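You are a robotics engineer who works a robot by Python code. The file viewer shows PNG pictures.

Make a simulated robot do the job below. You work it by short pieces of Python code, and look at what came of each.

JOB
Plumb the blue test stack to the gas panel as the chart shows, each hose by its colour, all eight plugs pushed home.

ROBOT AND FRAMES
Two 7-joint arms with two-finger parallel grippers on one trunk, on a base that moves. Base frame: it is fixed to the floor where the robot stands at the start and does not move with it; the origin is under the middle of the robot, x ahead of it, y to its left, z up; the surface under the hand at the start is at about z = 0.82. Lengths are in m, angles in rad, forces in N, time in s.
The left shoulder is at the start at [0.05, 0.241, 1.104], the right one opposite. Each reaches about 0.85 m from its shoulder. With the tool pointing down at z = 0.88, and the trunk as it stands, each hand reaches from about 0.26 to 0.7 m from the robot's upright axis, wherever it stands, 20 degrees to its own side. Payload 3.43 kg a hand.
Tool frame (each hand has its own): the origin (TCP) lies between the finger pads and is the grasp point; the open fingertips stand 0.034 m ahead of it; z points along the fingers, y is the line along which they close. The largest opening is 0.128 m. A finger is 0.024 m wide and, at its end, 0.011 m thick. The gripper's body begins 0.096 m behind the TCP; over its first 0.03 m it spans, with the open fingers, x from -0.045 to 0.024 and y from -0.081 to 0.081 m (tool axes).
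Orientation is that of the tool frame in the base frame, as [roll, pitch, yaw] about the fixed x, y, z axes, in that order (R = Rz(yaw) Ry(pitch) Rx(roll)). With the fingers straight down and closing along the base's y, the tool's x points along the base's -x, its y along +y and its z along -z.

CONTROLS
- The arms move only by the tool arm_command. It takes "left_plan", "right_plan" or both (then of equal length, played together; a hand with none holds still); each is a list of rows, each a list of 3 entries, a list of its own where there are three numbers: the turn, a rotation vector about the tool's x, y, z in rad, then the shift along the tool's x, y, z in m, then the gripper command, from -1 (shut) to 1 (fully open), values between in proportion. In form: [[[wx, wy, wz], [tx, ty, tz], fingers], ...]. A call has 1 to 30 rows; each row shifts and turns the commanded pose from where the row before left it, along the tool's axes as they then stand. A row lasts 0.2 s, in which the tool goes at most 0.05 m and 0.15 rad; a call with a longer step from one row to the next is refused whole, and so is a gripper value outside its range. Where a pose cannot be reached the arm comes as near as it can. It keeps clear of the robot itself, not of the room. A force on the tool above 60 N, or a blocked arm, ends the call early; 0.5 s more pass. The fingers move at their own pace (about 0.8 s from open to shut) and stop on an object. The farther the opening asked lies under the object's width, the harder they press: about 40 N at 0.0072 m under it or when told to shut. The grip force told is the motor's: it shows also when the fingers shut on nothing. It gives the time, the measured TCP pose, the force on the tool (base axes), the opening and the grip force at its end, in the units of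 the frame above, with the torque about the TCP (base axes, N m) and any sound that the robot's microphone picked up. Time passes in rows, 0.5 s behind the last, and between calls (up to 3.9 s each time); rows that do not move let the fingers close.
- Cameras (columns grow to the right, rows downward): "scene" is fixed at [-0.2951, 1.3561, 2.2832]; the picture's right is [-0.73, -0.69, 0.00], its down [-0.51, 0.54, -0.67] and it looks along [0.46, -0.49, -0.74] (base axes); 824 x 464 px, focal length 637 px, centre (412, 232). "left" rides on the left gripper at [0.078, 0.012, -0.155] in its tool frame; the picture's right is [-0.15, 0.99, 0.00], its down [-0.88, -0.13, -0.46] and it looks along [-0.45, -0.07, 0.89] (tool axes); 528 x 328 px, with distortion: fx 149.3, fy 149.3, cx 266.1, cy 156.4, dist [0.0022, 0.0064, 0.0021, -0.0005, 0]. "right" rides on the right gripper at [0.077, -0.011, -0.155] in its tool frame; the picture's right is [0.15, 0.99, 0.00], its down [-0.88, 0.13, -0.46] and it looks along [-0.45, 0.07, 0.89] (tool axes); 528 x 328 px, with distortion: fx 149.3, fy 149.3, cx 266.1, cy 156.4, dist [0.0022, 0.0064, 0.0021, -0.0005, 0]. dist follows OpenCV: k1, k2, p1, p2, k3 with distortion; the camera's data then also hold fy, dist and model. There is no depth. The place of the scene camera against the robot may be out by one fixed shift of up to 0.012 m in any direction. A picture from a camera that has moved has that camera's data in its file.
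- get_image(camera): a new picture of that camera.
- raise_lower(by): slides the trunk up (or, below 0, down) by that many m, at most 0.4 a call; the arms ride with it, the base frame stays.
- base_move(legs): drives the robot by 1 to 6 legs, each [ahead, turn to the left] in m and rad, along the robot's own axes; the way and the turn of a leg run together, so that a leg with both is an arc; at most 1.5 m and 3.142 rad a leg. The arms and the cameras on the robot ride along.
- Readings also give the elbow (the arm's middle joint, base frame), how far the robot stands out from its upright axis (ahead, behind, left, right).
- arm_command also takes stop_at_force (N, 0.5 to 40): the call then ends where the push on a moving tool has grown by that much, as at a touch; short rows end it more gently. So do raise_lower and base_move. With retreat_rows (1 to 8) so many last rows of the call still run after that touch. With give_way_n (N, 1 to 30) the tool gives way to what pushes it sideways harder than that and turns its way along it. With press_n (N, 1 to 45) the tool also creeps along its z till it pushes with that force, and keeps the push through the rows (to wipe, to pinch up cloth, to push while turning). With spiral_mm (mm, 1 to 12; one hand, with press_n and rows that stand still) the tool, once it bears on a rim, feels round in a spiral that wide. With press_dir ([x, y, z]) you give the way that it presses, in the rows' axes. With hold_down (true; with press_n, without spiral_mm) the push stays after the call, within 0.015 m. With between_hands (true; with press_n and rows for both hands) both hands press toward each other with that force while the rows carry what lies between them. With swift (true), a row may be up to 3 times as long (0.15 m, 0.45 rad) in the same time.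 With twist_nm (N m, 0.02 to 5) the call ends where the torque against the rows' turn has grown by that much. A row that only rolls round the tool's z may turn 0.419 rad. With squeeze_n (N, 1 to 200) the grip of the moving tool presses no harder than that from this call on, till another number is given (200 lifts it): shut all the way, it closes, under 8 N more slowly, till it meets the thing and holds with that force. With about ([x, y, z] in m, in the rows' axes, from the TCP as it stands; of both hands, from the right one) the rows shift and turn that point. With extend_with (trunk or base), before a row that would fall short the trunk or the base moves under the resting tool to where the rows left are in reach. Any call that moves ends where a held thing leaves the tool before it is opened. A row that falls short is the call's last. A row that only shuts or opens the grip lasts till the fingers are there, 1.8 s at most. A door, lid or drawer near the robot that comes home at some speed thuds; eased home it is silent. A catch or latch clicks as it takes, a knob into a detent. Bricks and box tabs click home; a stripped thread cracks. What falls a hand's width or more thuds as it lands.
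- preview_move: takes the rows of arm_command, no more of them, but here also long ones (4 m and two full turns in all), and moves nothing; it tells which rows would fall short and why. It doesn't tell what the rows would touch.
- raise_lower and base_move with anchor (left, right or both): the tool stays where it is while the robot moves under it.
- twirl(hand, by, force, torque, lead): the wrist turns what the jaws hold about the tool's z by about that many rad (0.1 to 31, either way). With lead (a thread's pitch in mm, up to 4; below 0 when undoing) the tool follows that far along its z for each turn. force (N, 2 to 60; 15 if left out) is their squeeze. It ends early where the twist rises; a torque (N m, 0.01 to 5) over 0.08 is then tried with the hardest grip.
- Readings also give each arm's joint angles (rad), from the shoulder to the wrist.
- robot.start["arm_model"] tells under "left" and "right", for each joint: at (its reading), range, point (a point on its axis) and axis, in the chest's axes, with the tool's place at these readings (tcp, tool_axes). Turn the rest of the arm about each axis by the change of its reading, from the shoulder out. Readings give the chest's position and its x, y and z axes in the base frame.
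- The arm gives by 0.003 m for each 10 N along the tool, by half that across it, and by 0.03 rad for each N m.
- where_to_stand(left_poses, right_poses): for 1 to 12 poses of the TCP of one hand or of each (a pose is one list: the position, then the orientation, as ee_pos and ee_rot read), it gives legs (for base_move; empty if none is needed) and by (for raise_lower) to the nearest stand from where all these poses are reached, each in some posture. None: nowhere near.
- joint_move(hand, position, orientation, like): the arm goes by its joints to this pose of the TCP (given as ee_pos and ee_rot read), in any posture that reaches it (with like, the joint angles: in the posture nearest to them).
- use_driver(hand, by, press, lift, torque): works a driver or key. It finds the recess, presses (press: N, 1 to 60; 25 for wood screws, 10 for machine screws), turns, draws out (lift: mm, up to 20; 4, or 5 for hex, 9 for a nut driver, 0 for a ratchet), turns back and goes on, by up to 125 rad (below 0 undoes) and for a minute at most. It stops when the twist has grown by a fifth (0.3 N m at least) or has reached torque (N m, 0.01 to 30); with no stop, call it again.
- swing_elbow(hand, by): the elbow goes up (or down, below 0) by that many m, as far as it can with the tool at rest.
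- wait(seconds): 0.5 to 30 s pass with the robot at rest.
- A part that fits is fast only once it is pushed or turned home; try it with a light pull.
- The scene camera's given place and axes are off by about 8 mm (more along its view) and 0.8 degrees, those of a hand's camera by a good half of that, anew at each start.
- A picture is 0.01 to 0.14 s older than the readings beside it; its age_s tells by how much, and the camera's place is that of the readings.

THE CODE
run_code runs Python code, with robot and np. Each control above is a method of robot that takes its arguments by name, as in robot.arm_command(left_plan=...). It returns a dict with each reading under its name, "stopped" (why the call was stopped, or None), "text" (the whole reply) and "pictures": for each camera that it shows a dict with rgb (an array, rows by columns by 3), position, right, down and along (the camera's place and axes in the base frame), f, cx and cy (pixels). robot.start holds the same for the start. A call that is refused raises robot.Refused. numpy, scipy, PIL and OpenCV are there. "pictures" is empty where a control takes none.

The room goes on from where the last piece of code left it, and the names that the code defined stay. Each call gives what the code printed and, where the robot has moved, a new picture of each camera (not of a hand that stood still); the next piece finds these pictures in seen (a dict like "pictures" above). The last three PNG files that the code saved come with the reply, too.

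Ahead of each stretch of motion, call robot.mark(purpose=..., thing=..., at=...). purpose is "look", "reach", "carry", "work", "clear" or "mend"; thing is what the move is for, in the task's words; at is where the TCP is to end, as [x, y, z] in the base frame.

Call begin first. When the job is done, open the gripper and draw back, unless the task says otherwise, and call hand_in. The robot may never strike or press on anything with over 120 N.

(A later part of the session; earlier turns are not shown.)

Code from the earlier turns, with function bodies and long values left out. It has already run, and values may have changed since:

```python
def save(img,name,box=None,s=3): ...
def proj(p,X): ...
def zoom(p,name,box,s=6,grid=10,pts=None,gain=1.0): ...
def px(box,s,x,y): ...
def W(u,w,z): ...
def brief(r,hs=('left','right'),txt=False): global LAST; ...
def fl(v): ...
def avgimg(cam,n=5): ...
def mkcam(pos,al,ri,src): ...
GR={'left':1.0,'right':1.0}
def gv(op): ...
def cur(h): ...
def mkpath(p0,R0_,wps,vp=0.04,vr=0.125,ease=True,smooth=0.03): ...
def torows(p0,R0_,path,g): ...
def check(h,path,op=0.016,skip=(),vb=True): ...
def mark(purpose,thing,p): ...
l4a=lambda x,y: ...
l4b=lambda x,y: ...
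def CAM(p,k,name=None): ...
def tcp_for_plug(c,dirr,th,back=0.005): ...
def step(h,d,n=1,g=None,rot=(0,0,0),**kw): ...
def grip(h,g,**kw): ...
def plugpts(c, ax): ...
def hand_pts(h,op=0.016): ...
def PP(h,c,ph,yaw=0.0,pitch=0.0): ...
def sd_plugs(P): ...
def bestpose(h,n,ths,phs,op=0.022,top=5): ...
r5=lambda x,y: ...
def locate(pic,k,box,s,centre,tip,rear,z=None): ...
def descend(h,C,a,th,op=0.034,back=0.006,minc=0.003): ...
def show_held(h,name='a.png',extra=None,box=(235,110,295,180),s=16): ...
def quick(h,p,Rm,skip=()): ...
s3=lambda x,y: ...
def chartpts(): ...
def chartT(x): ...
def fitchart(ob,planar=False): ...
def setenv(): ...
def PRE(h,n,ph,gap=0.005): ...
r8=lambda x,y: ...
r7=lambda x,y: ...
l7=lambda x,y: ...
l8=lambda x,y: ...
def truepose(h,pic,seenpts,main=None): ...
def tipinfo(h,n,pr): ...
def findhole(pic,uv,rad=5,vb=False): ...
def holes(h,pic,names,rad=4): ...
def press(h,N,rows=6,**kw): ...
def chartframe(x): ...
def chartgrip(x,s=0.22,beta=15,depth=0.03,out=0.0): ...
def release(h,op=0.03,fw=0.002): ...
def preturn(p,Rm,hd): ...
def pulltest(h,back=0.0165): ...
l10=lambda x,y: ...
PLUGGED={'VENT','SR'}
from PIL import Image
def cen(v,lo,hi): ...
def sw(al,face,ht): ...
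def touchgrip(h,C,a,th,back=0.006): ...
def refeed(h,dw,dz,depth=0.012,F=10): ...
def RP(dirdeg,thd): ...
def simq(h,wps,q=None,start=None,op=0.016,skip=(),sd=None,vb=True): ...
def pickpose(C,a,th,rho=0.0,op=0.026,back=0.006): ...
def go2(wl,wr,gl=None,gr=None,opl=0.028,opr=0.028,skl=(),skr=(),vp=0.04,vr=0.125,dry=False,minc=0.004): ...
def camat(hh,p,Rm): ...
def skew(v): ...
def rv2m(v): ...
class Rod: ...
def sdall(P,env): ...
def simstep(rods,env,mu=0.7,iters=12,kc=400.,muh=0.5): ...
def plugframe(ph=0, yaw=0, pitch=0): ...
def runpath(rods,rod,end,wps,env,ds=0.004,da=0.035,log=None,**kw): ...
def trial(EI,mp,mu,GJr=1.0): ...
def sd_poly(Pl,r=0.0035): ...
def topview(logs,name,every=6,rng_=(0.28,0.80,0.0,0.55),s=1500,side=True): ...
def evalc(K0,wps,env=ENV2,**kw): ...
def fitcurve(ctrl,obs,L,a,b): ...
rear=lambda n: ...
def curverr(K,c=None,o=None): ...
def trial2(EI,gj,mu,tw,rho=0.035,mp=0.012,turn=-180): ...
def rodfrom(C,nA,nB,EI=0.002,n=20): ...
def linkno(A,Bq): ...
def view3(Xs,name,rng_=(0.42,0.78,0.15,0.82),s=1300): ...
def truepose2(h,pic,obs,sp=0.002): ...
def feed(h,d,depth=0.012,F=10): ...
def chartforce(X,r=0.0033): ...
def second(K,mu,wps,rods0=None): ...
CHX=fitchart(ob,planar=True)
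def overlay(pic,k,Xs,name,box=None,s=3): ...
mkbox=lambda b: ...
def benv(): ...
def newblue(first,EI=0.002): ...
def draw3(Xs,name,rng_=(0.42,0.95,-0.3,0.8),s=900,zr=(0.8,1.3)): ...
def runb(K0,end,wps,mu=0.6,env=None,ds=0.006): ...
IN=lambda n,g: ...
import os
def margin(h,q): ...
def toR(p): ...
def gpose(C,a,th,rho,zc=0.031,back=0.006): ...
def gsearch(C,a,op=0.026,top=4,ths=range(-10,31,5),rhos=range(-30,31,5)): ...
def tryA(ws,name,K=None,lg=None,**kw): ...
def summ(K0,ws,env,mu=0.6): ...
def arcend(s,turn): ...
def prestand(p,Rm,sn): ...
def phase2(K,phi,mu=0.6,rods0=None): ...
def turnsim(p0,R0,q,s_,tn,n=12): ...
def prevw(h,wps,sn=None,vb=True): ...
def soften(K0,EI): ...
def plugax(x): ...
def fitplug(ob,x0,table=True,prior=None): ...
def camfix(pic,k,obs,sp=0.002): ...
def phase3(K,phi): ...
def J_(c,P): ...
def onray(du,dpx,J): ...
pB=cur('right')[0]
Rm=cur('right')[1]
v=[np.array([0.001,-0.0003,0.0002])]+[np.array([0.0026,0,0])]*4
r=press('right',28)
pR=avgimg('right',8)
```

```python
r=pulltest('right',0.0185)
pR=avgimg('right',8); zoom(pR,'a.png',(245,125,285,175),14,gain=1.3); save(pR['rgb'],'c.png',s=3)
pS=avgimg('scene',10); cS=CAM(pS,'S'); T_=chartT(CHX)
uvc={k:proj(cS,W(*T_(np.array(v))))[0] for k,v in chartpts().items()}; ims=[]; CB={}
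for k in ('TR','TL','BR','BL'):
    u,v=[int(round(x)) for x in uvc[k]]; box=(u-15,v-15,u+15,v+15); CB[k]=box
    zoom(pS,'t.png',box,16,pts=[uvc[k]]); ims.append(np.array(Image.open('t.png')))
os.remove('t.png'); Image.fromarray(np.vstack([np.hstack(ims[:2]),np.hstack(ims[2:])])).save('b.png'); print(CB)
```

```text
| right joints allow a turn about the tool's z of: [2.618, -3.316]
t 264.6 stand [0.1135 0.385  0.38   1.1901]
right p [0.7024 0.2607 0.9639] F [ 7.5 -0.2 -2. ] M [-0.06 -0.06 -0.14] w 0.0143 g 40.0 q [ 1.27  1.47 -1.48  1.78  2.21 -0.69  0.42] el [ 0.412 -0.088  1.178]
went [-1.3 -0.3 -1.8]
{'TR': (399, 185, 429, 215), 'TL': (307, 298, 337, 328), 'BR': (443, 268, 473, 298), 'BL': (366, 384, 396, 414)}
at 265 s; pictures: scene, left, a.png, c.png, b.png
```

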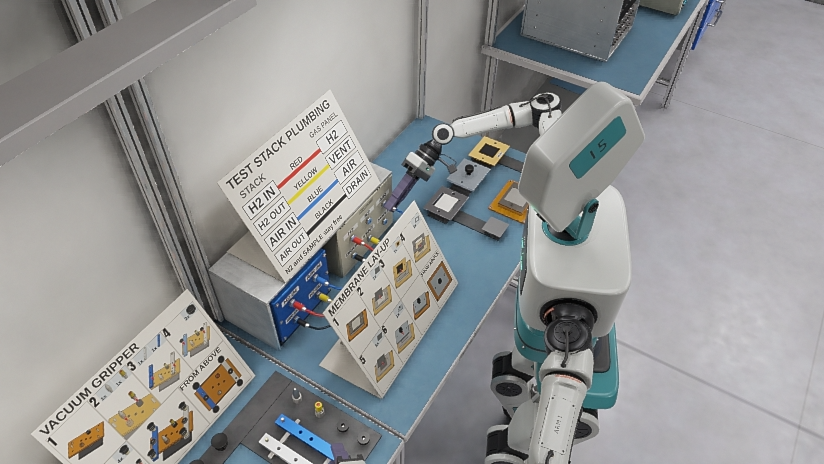

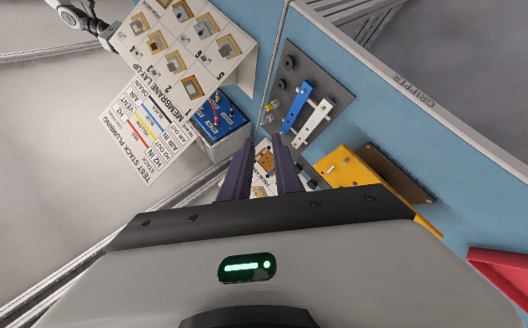

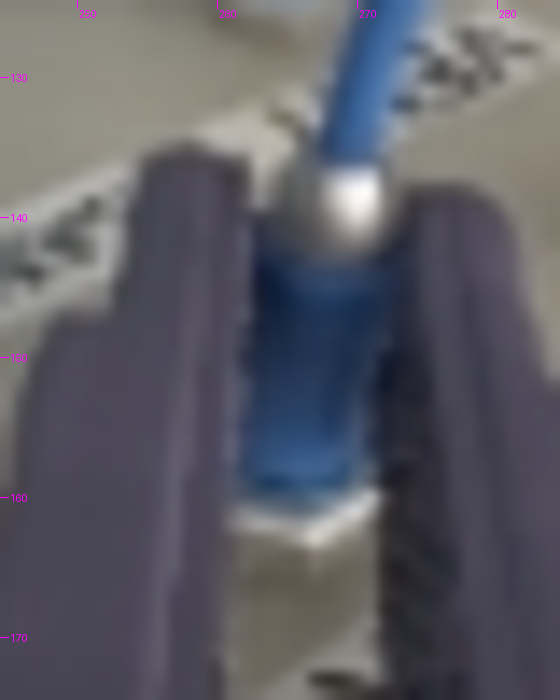

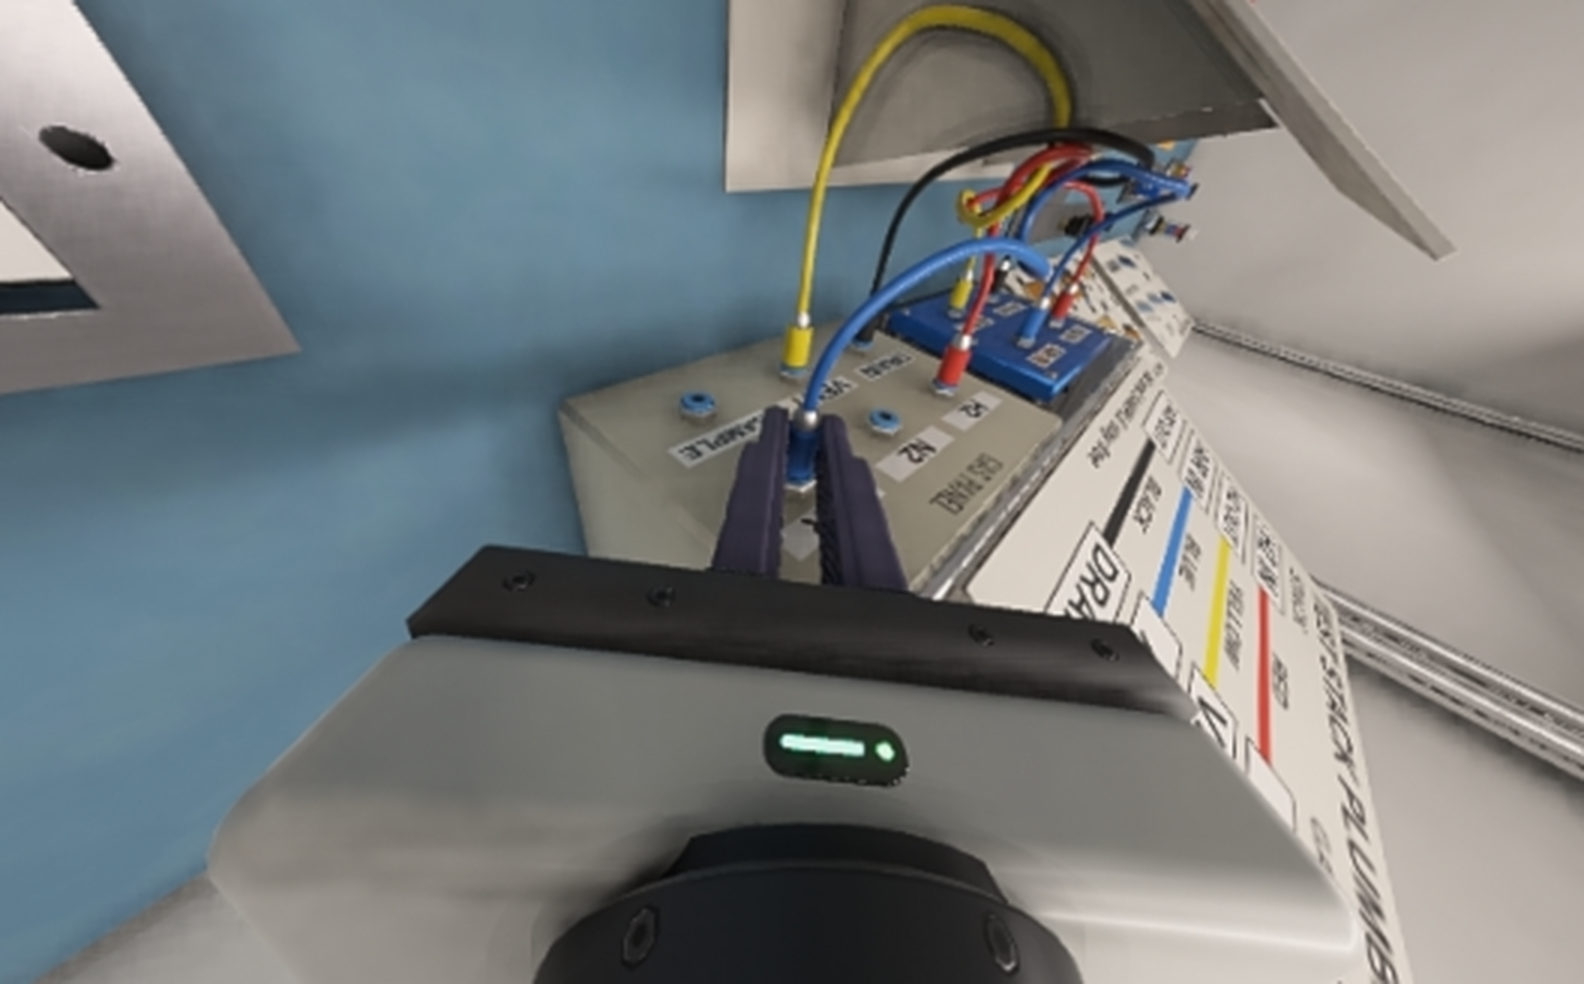

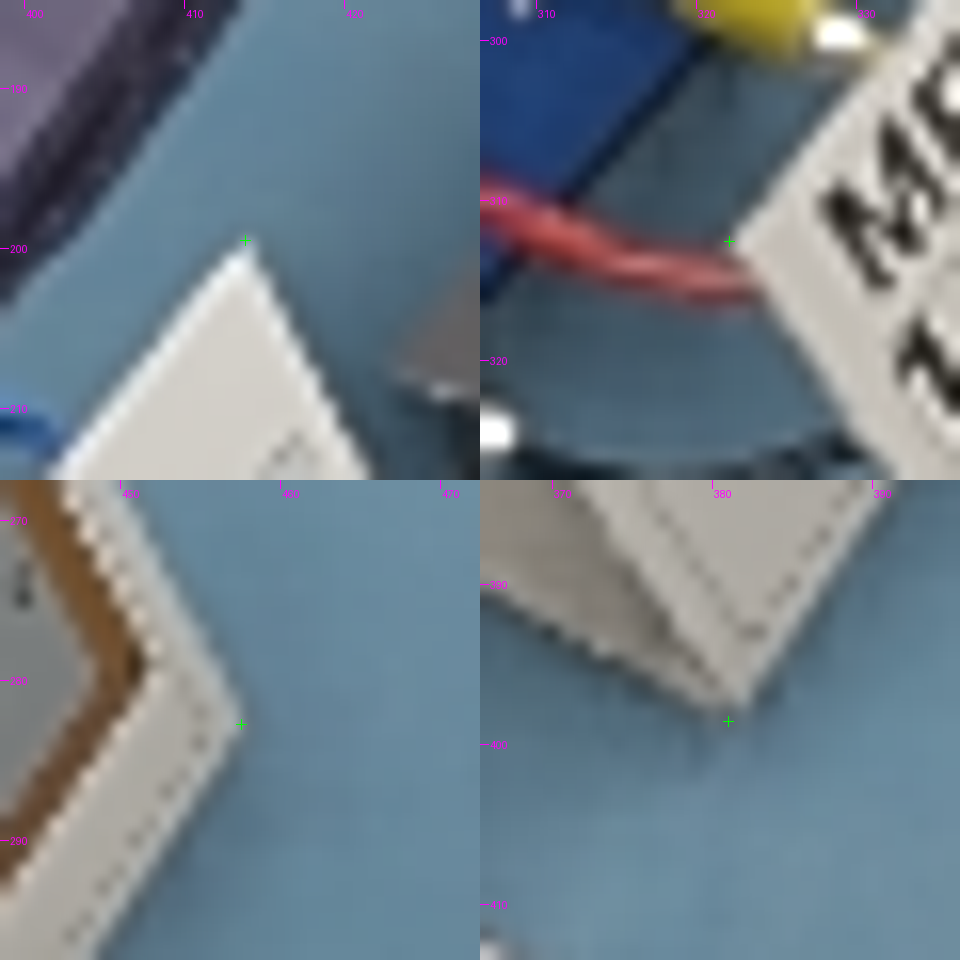

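```python
PLUGGED.add('AIR')
p,Rm=cur('right'); pe=np.array([0.60,0.10,1.08])
mark('clear','blue hose plug in panel AIR',pe)
r=release('right',0.028,0.004)
p,Rm=cur('right'); z=Rm[:,2]
wr=[(p-z*0.05+[-0.002,0,0],Rm),(p-z*0.11+[-0.02,0,0],Rm),(pe,Rm)]
path=mkpath(p,Rm,wr,0.035,0.12); print(check('right',path[:3],0.028,[('fing','plugs'),('fing','socks')]),check('right',path[3:],0.128))
rows=torows(p,Rm,path,gv(0.028))
for x in rows[3:]: x[2]=1.0
left=[[[0,0,0],[0,0,0],1.0]]*len(rows)
pv_=robot.preview_move(right_plan=rows)['text']; print(pv_)
if 'every row is in reach' in pv_ and check('right',path[3:],0.128,vb=False)[0][0]>0.01:
    r=robot.arm_command(right_plan=rows,left_plan=left); GR['right']=GR['left']=1.0; brief(r)
pS=avgimg('scene',10); pR=avgimg('right',8)
save(pS['rgb'],'a.png',s=2); zoom(pR,'b.png',(190,60,380,190),8,gain=1.2)
```

```text
| right joints allow a turn about the tool's z of: [2.618, -3.316]
t 265.8 stand [0.1127 0.385  0.38   1.1903]
right p [0.7013 0.2613 0.9664] F [-0.1  0.6 -0.5] M [0.02 0.01 0.  ] w 0.0282 g 0.1 q [ 1.27  1.46 -1.48  1.77  2.22 -0.7   0.4 ] el [ 0.409 -0.086  1.176]
n 3 hand (0.0186, 'fing', 'house', 0) arm (0.154, 'house', 0) ikerr 0.0 q [ 1.32  1.66 -1.43  1.84  2.3  -0.86  0.35] el [ 0.36 -0.11  1.2 ]
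n 5 hand (0.0623, 'fing', 'house', 0) arm (0.248, 'house', 0) ikerr 0.0 q [ 1.4   2.01 -1.35  1.87  2.46 -1.18  0.21] el [ 0.25 -0.13  1.21]
((0.0186, 'fing', 'house', 0), (0.154, 'house', 0), np.float64(7.712168969666418e-06)) ((0.0623, 'fing', 'house', 0), (0.248, 'house', 0), np.float64(7.8374775272186e-06))
every row is in reach
| left joints allow a turn about the tool's z of: [2.793, -3.142]
| right joints allow a turn about the tool's z of: [3.142, -3.491]
t 268.0 stand [0.1127 0.3845 0.38   1.1873]
left p [0.3682 1.0162 1.0582] F [ 0.8  0.  -0.1] M [0.   0.   0.01] w 0.1278 g 0.0 q [ 1.31  1.46 -1.22  1.15  2.41 -1.47 -0.09] el [0.007 0.929 1.179]
right p [0.6005 0.0992 1.0799] F [0.5 0.7 0.8] M [ 0.02 -0.    0.  ] w 0.1274 g 0.1 q [ 1.4   2.01 -1.34  1.87  2.46 -1.18  0.21] el [ 0.25  -0.132  1.212]
at 268 s; pictures: scene, right, left, a.png, b.png
```

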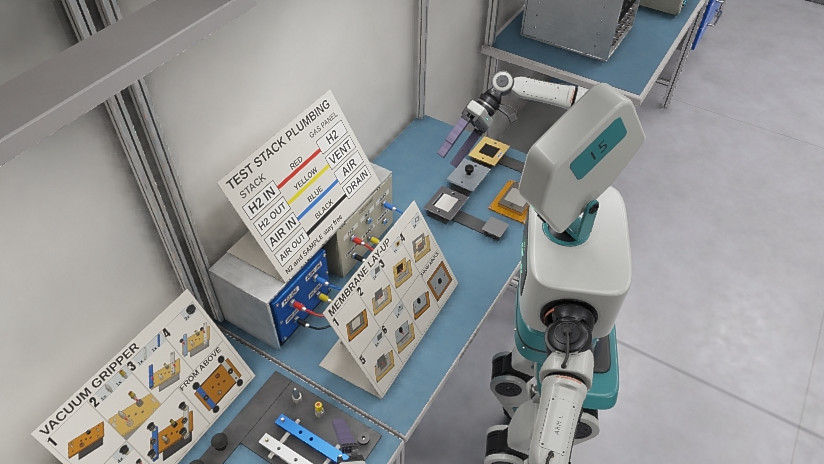

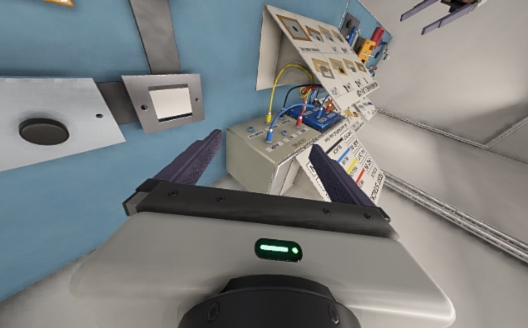

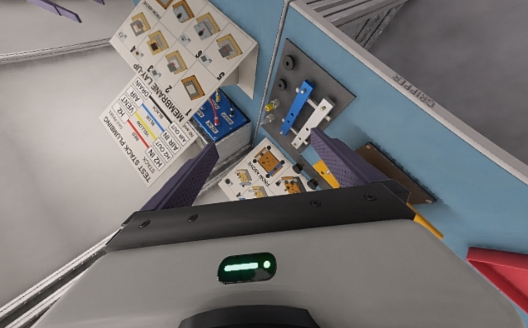

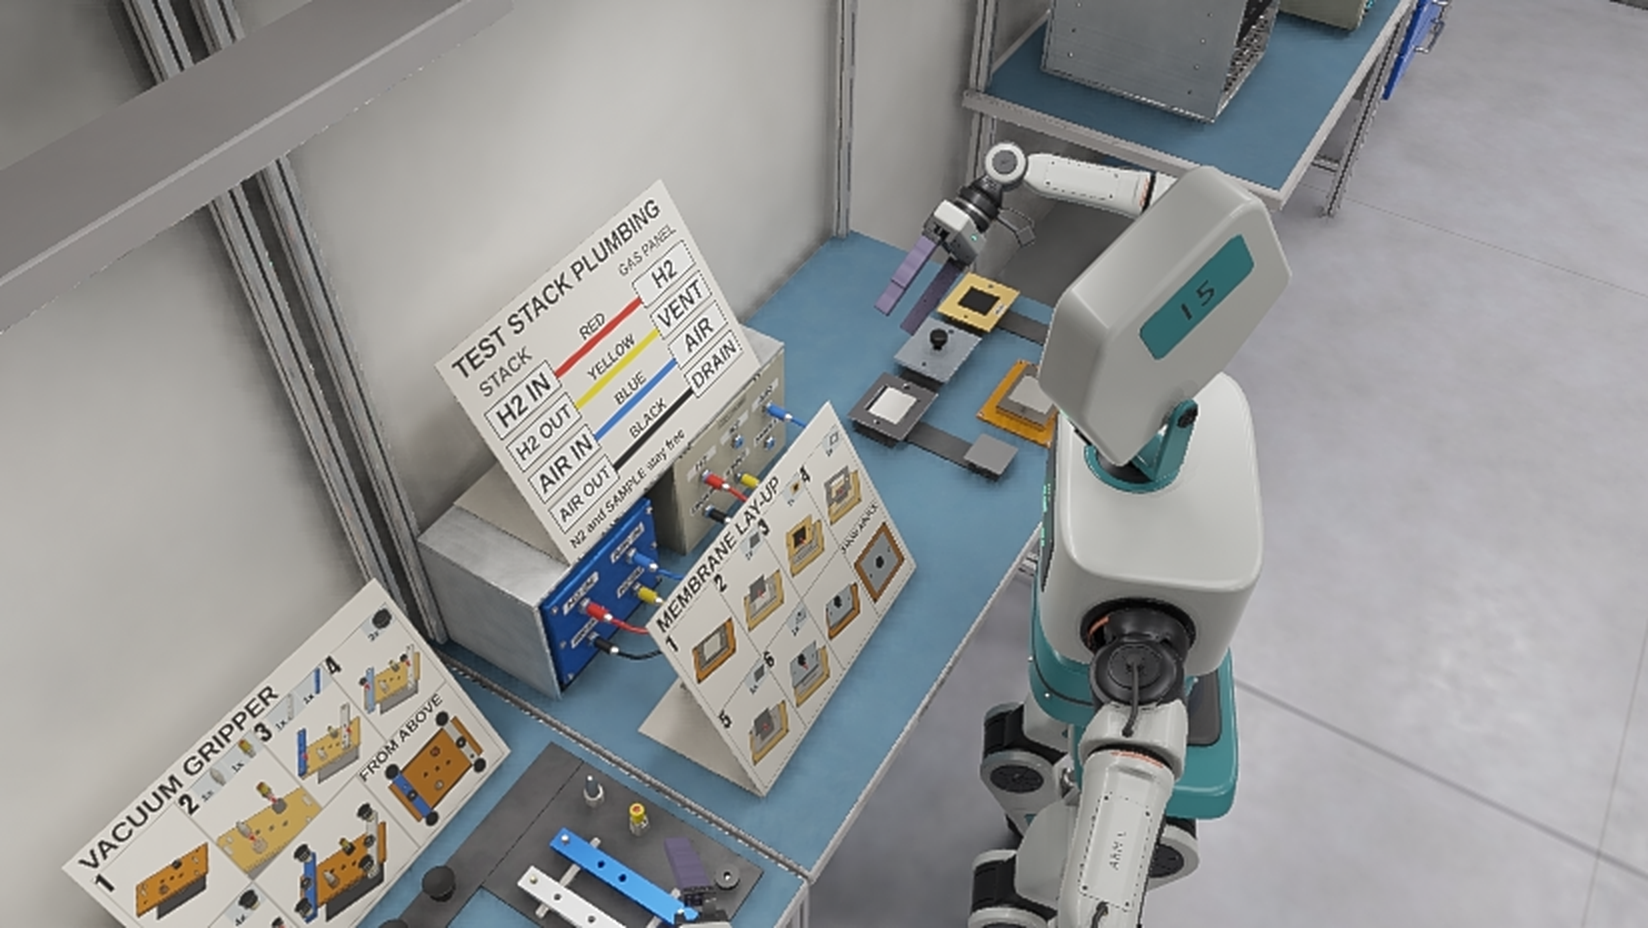

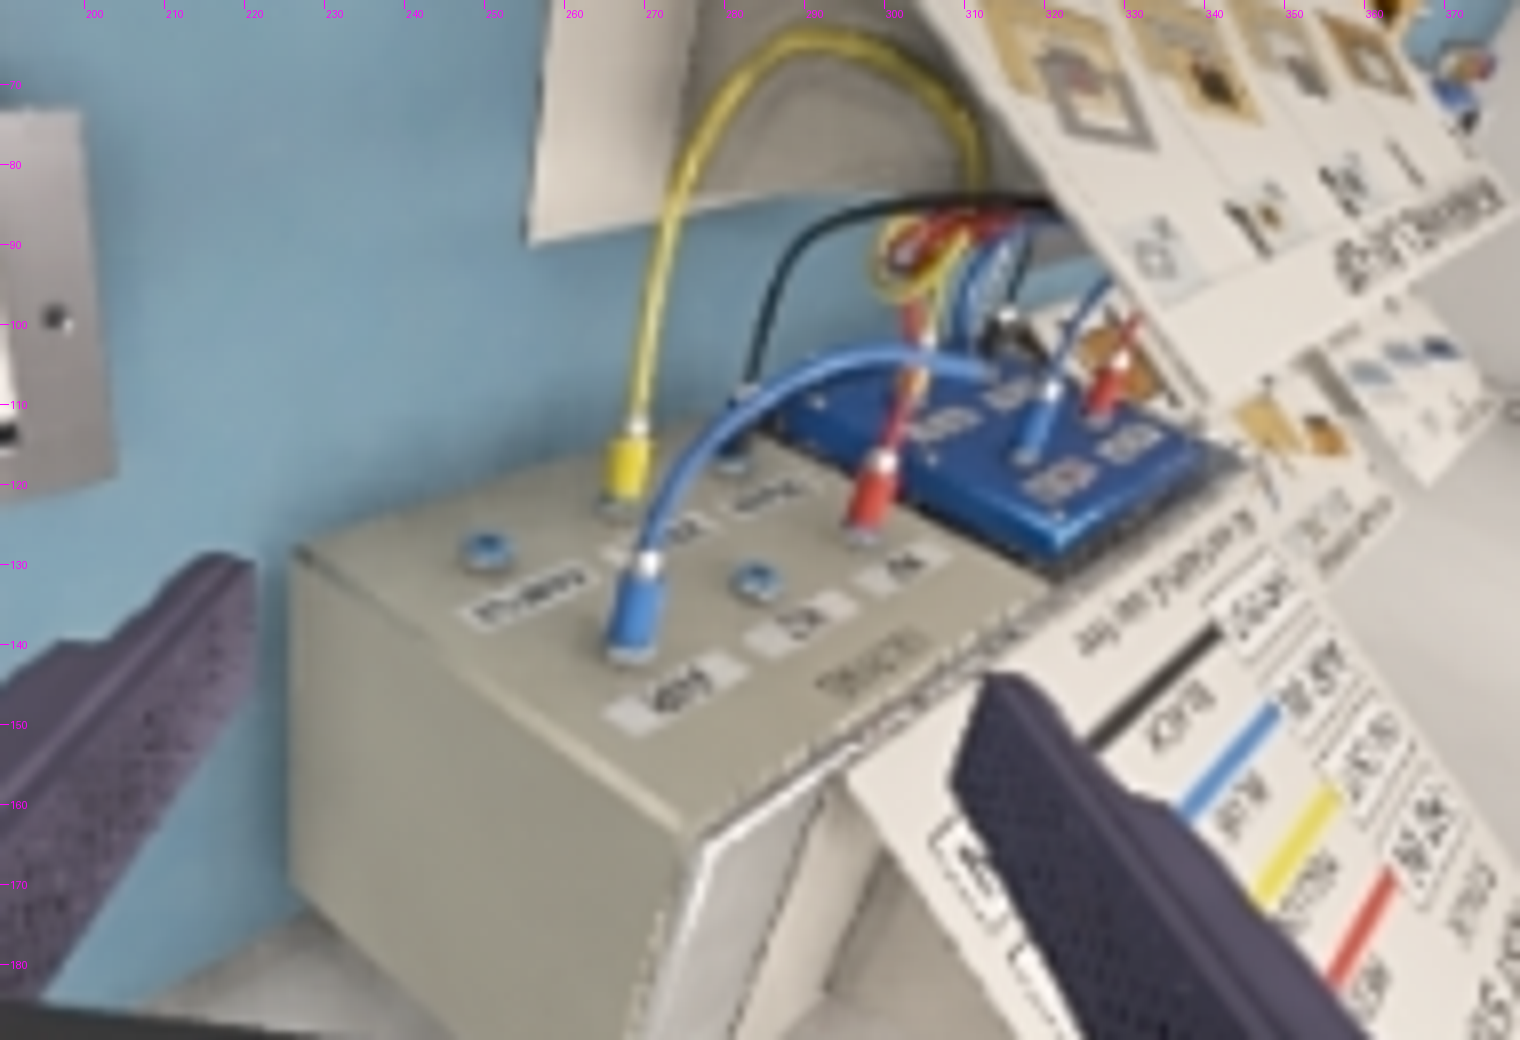

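```python
S0=robot.start['pictures']['scene']['rgb']
a0=S0.astype(float); a1=pS['rgb'].astype(float)
ov=np.stack([a0.mean(2),a1.mean(2),a1.mean(2)],2).astype(np.uint8)
zoom(ov,'a.png',(20,80,560,464),2.8,grid=0)
zoom(pS,'b.png',(265,180,415,345),8,gain=1.25,grid=0)
ims=[]; CB0={}
for k in ('TR','TL','BR','BL'):
    uv0=proj(cS,W(*chartpts()[k]))[0]; u,v=[int(round(x)) for x in uv0]; box=(u-15,v-15,u+15,v+15); CB0[k]=box
    zoom(S0,'t.png',box,14,pts=[uv0]); ims.append(np.array(Image.open('t.png')))
os.remove('t.png'); Image.fromarray(np.vstack([np.hstack(ims[:2]),np.hstack(ims[2:])])).save('c.png')
xe=fitchart([(cS,'TR',px(CB['TR'],16,246,236)),(cS,'TL',px(CB['TL'],16,725-480,248)),(cS,'BR',px(CB['BR'],16,246,720-480)),(cS,'BL',px(CB['BL'],16,735-480,718-480))],planar=True)
print({k:round(float(np.linalg.norm(chartT(xe)(np.array(v))-v)),4) for k,v in chartpts().items()}, np.linalg.norm(xe[:2]))
```

```text
chart shift [-0.0382  0.0111  0.    ] rot deg [-0.    0.    0.93] res [-0.   0.2  0.5 -0.4 -0.3  0.2 -0.2  0.2]
{'TR': array([0.596, 0.337, 1.082]), 'TL': array([0.589, 0.76 , 1.082]), 'BR': array([0.445, 0.334, 0.819]), 'BL': array([0.439, 0.757, 0.819]), 'fL': array([0.629, 0.76 , 0.819]), 'fR': array([0.636, 0.337, 0.819])}
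{'TR': 0.0368, 'TL': 0.0433, 'BR': 0.036, 'BL': 0.0427, 'fL': 0.0435, 'fR': 0.037} 0.03974729224926111
at 268 s; pictures: a.png, b.png, c.png
```

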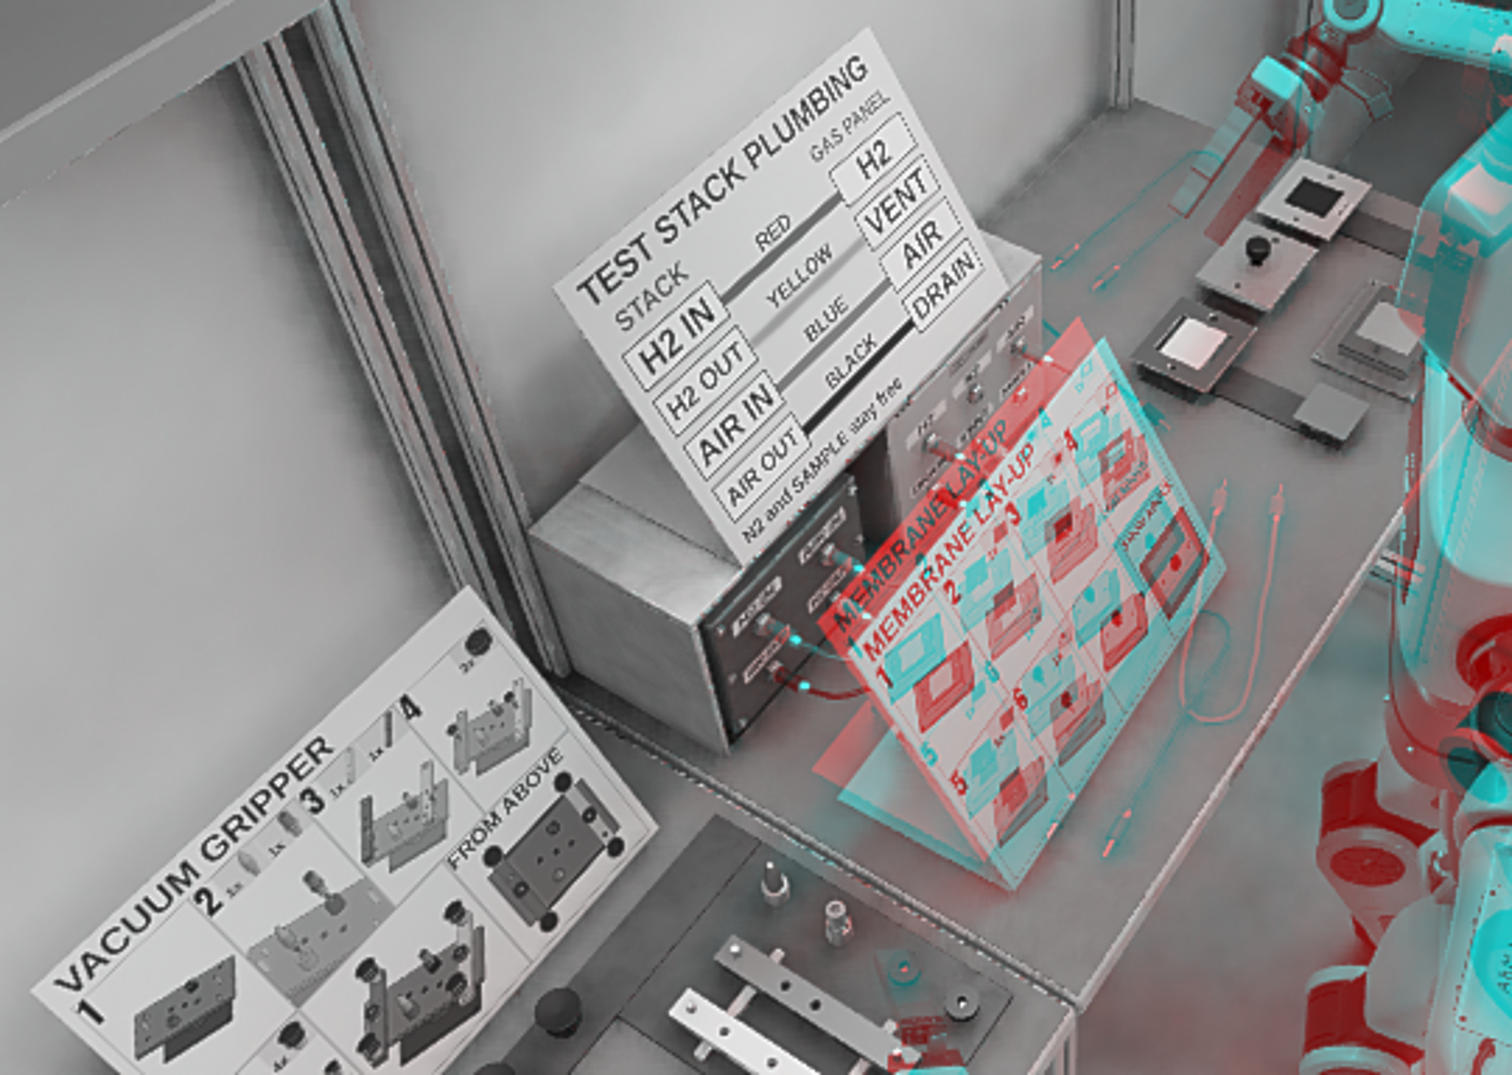

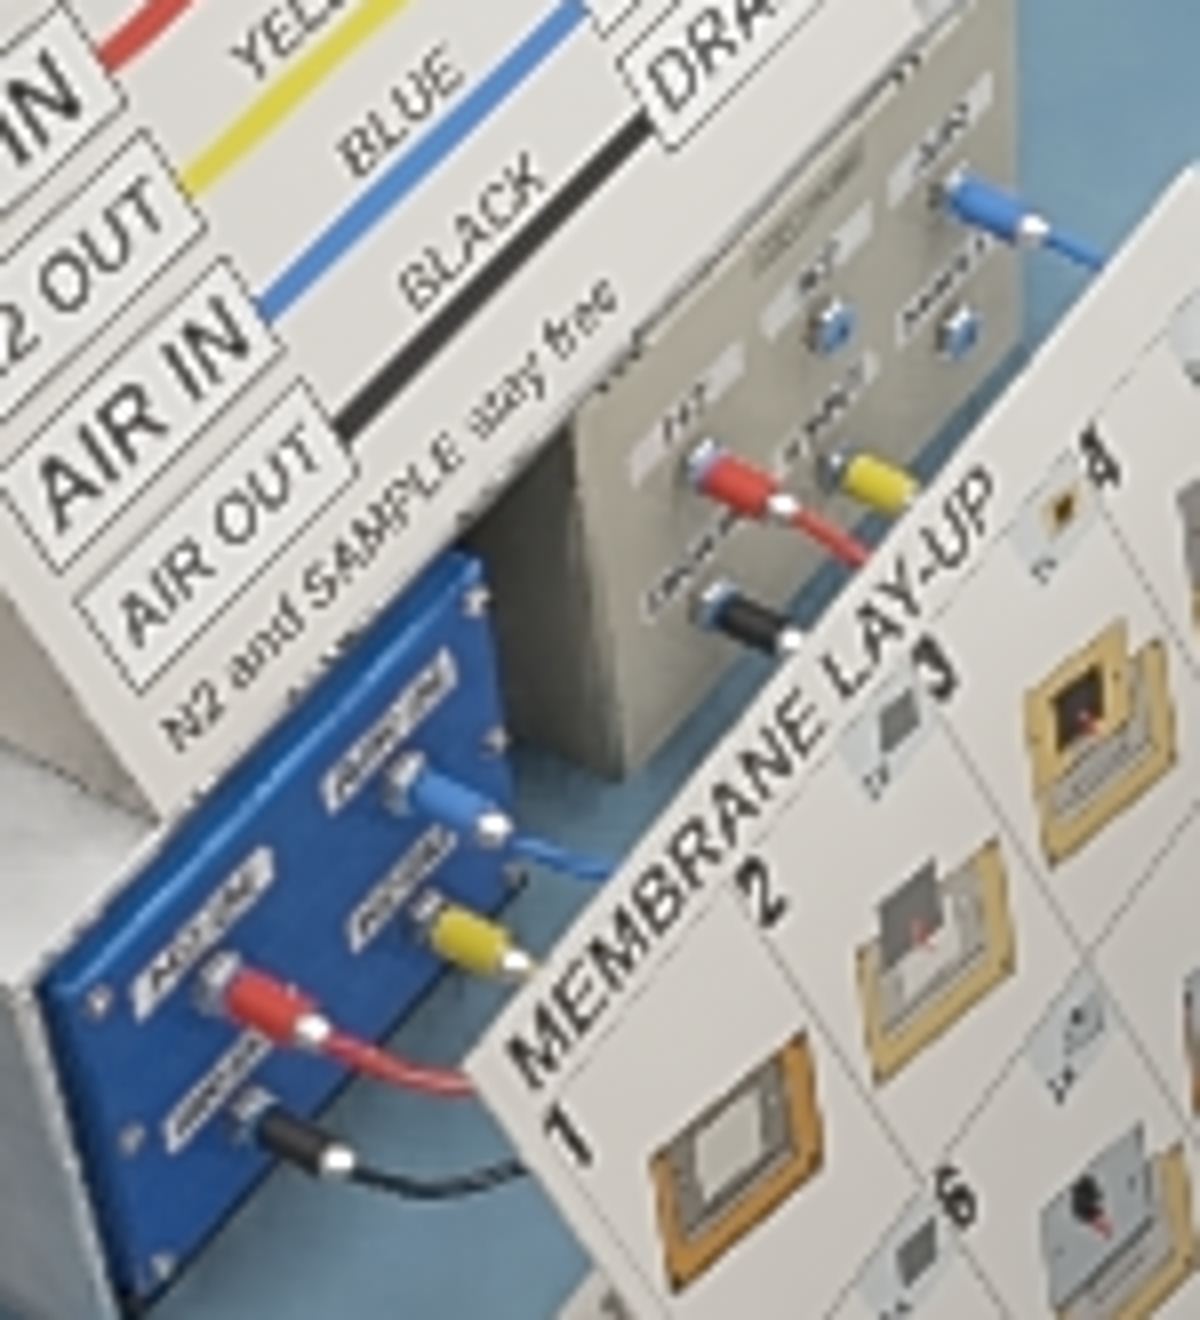

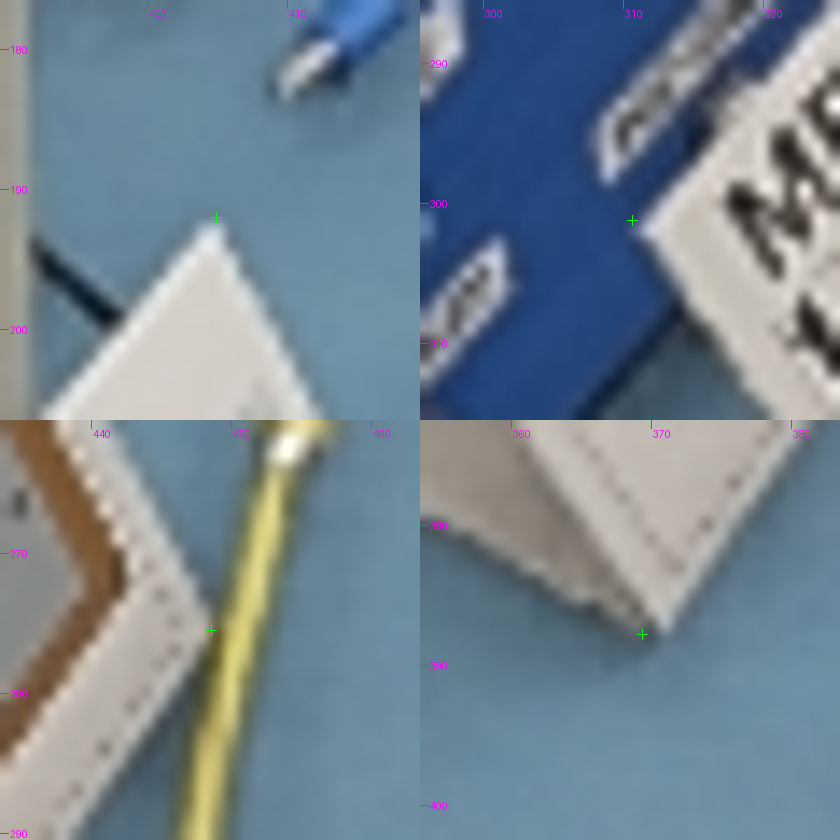

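Request:
hand_in()

```text
Handed in.
```

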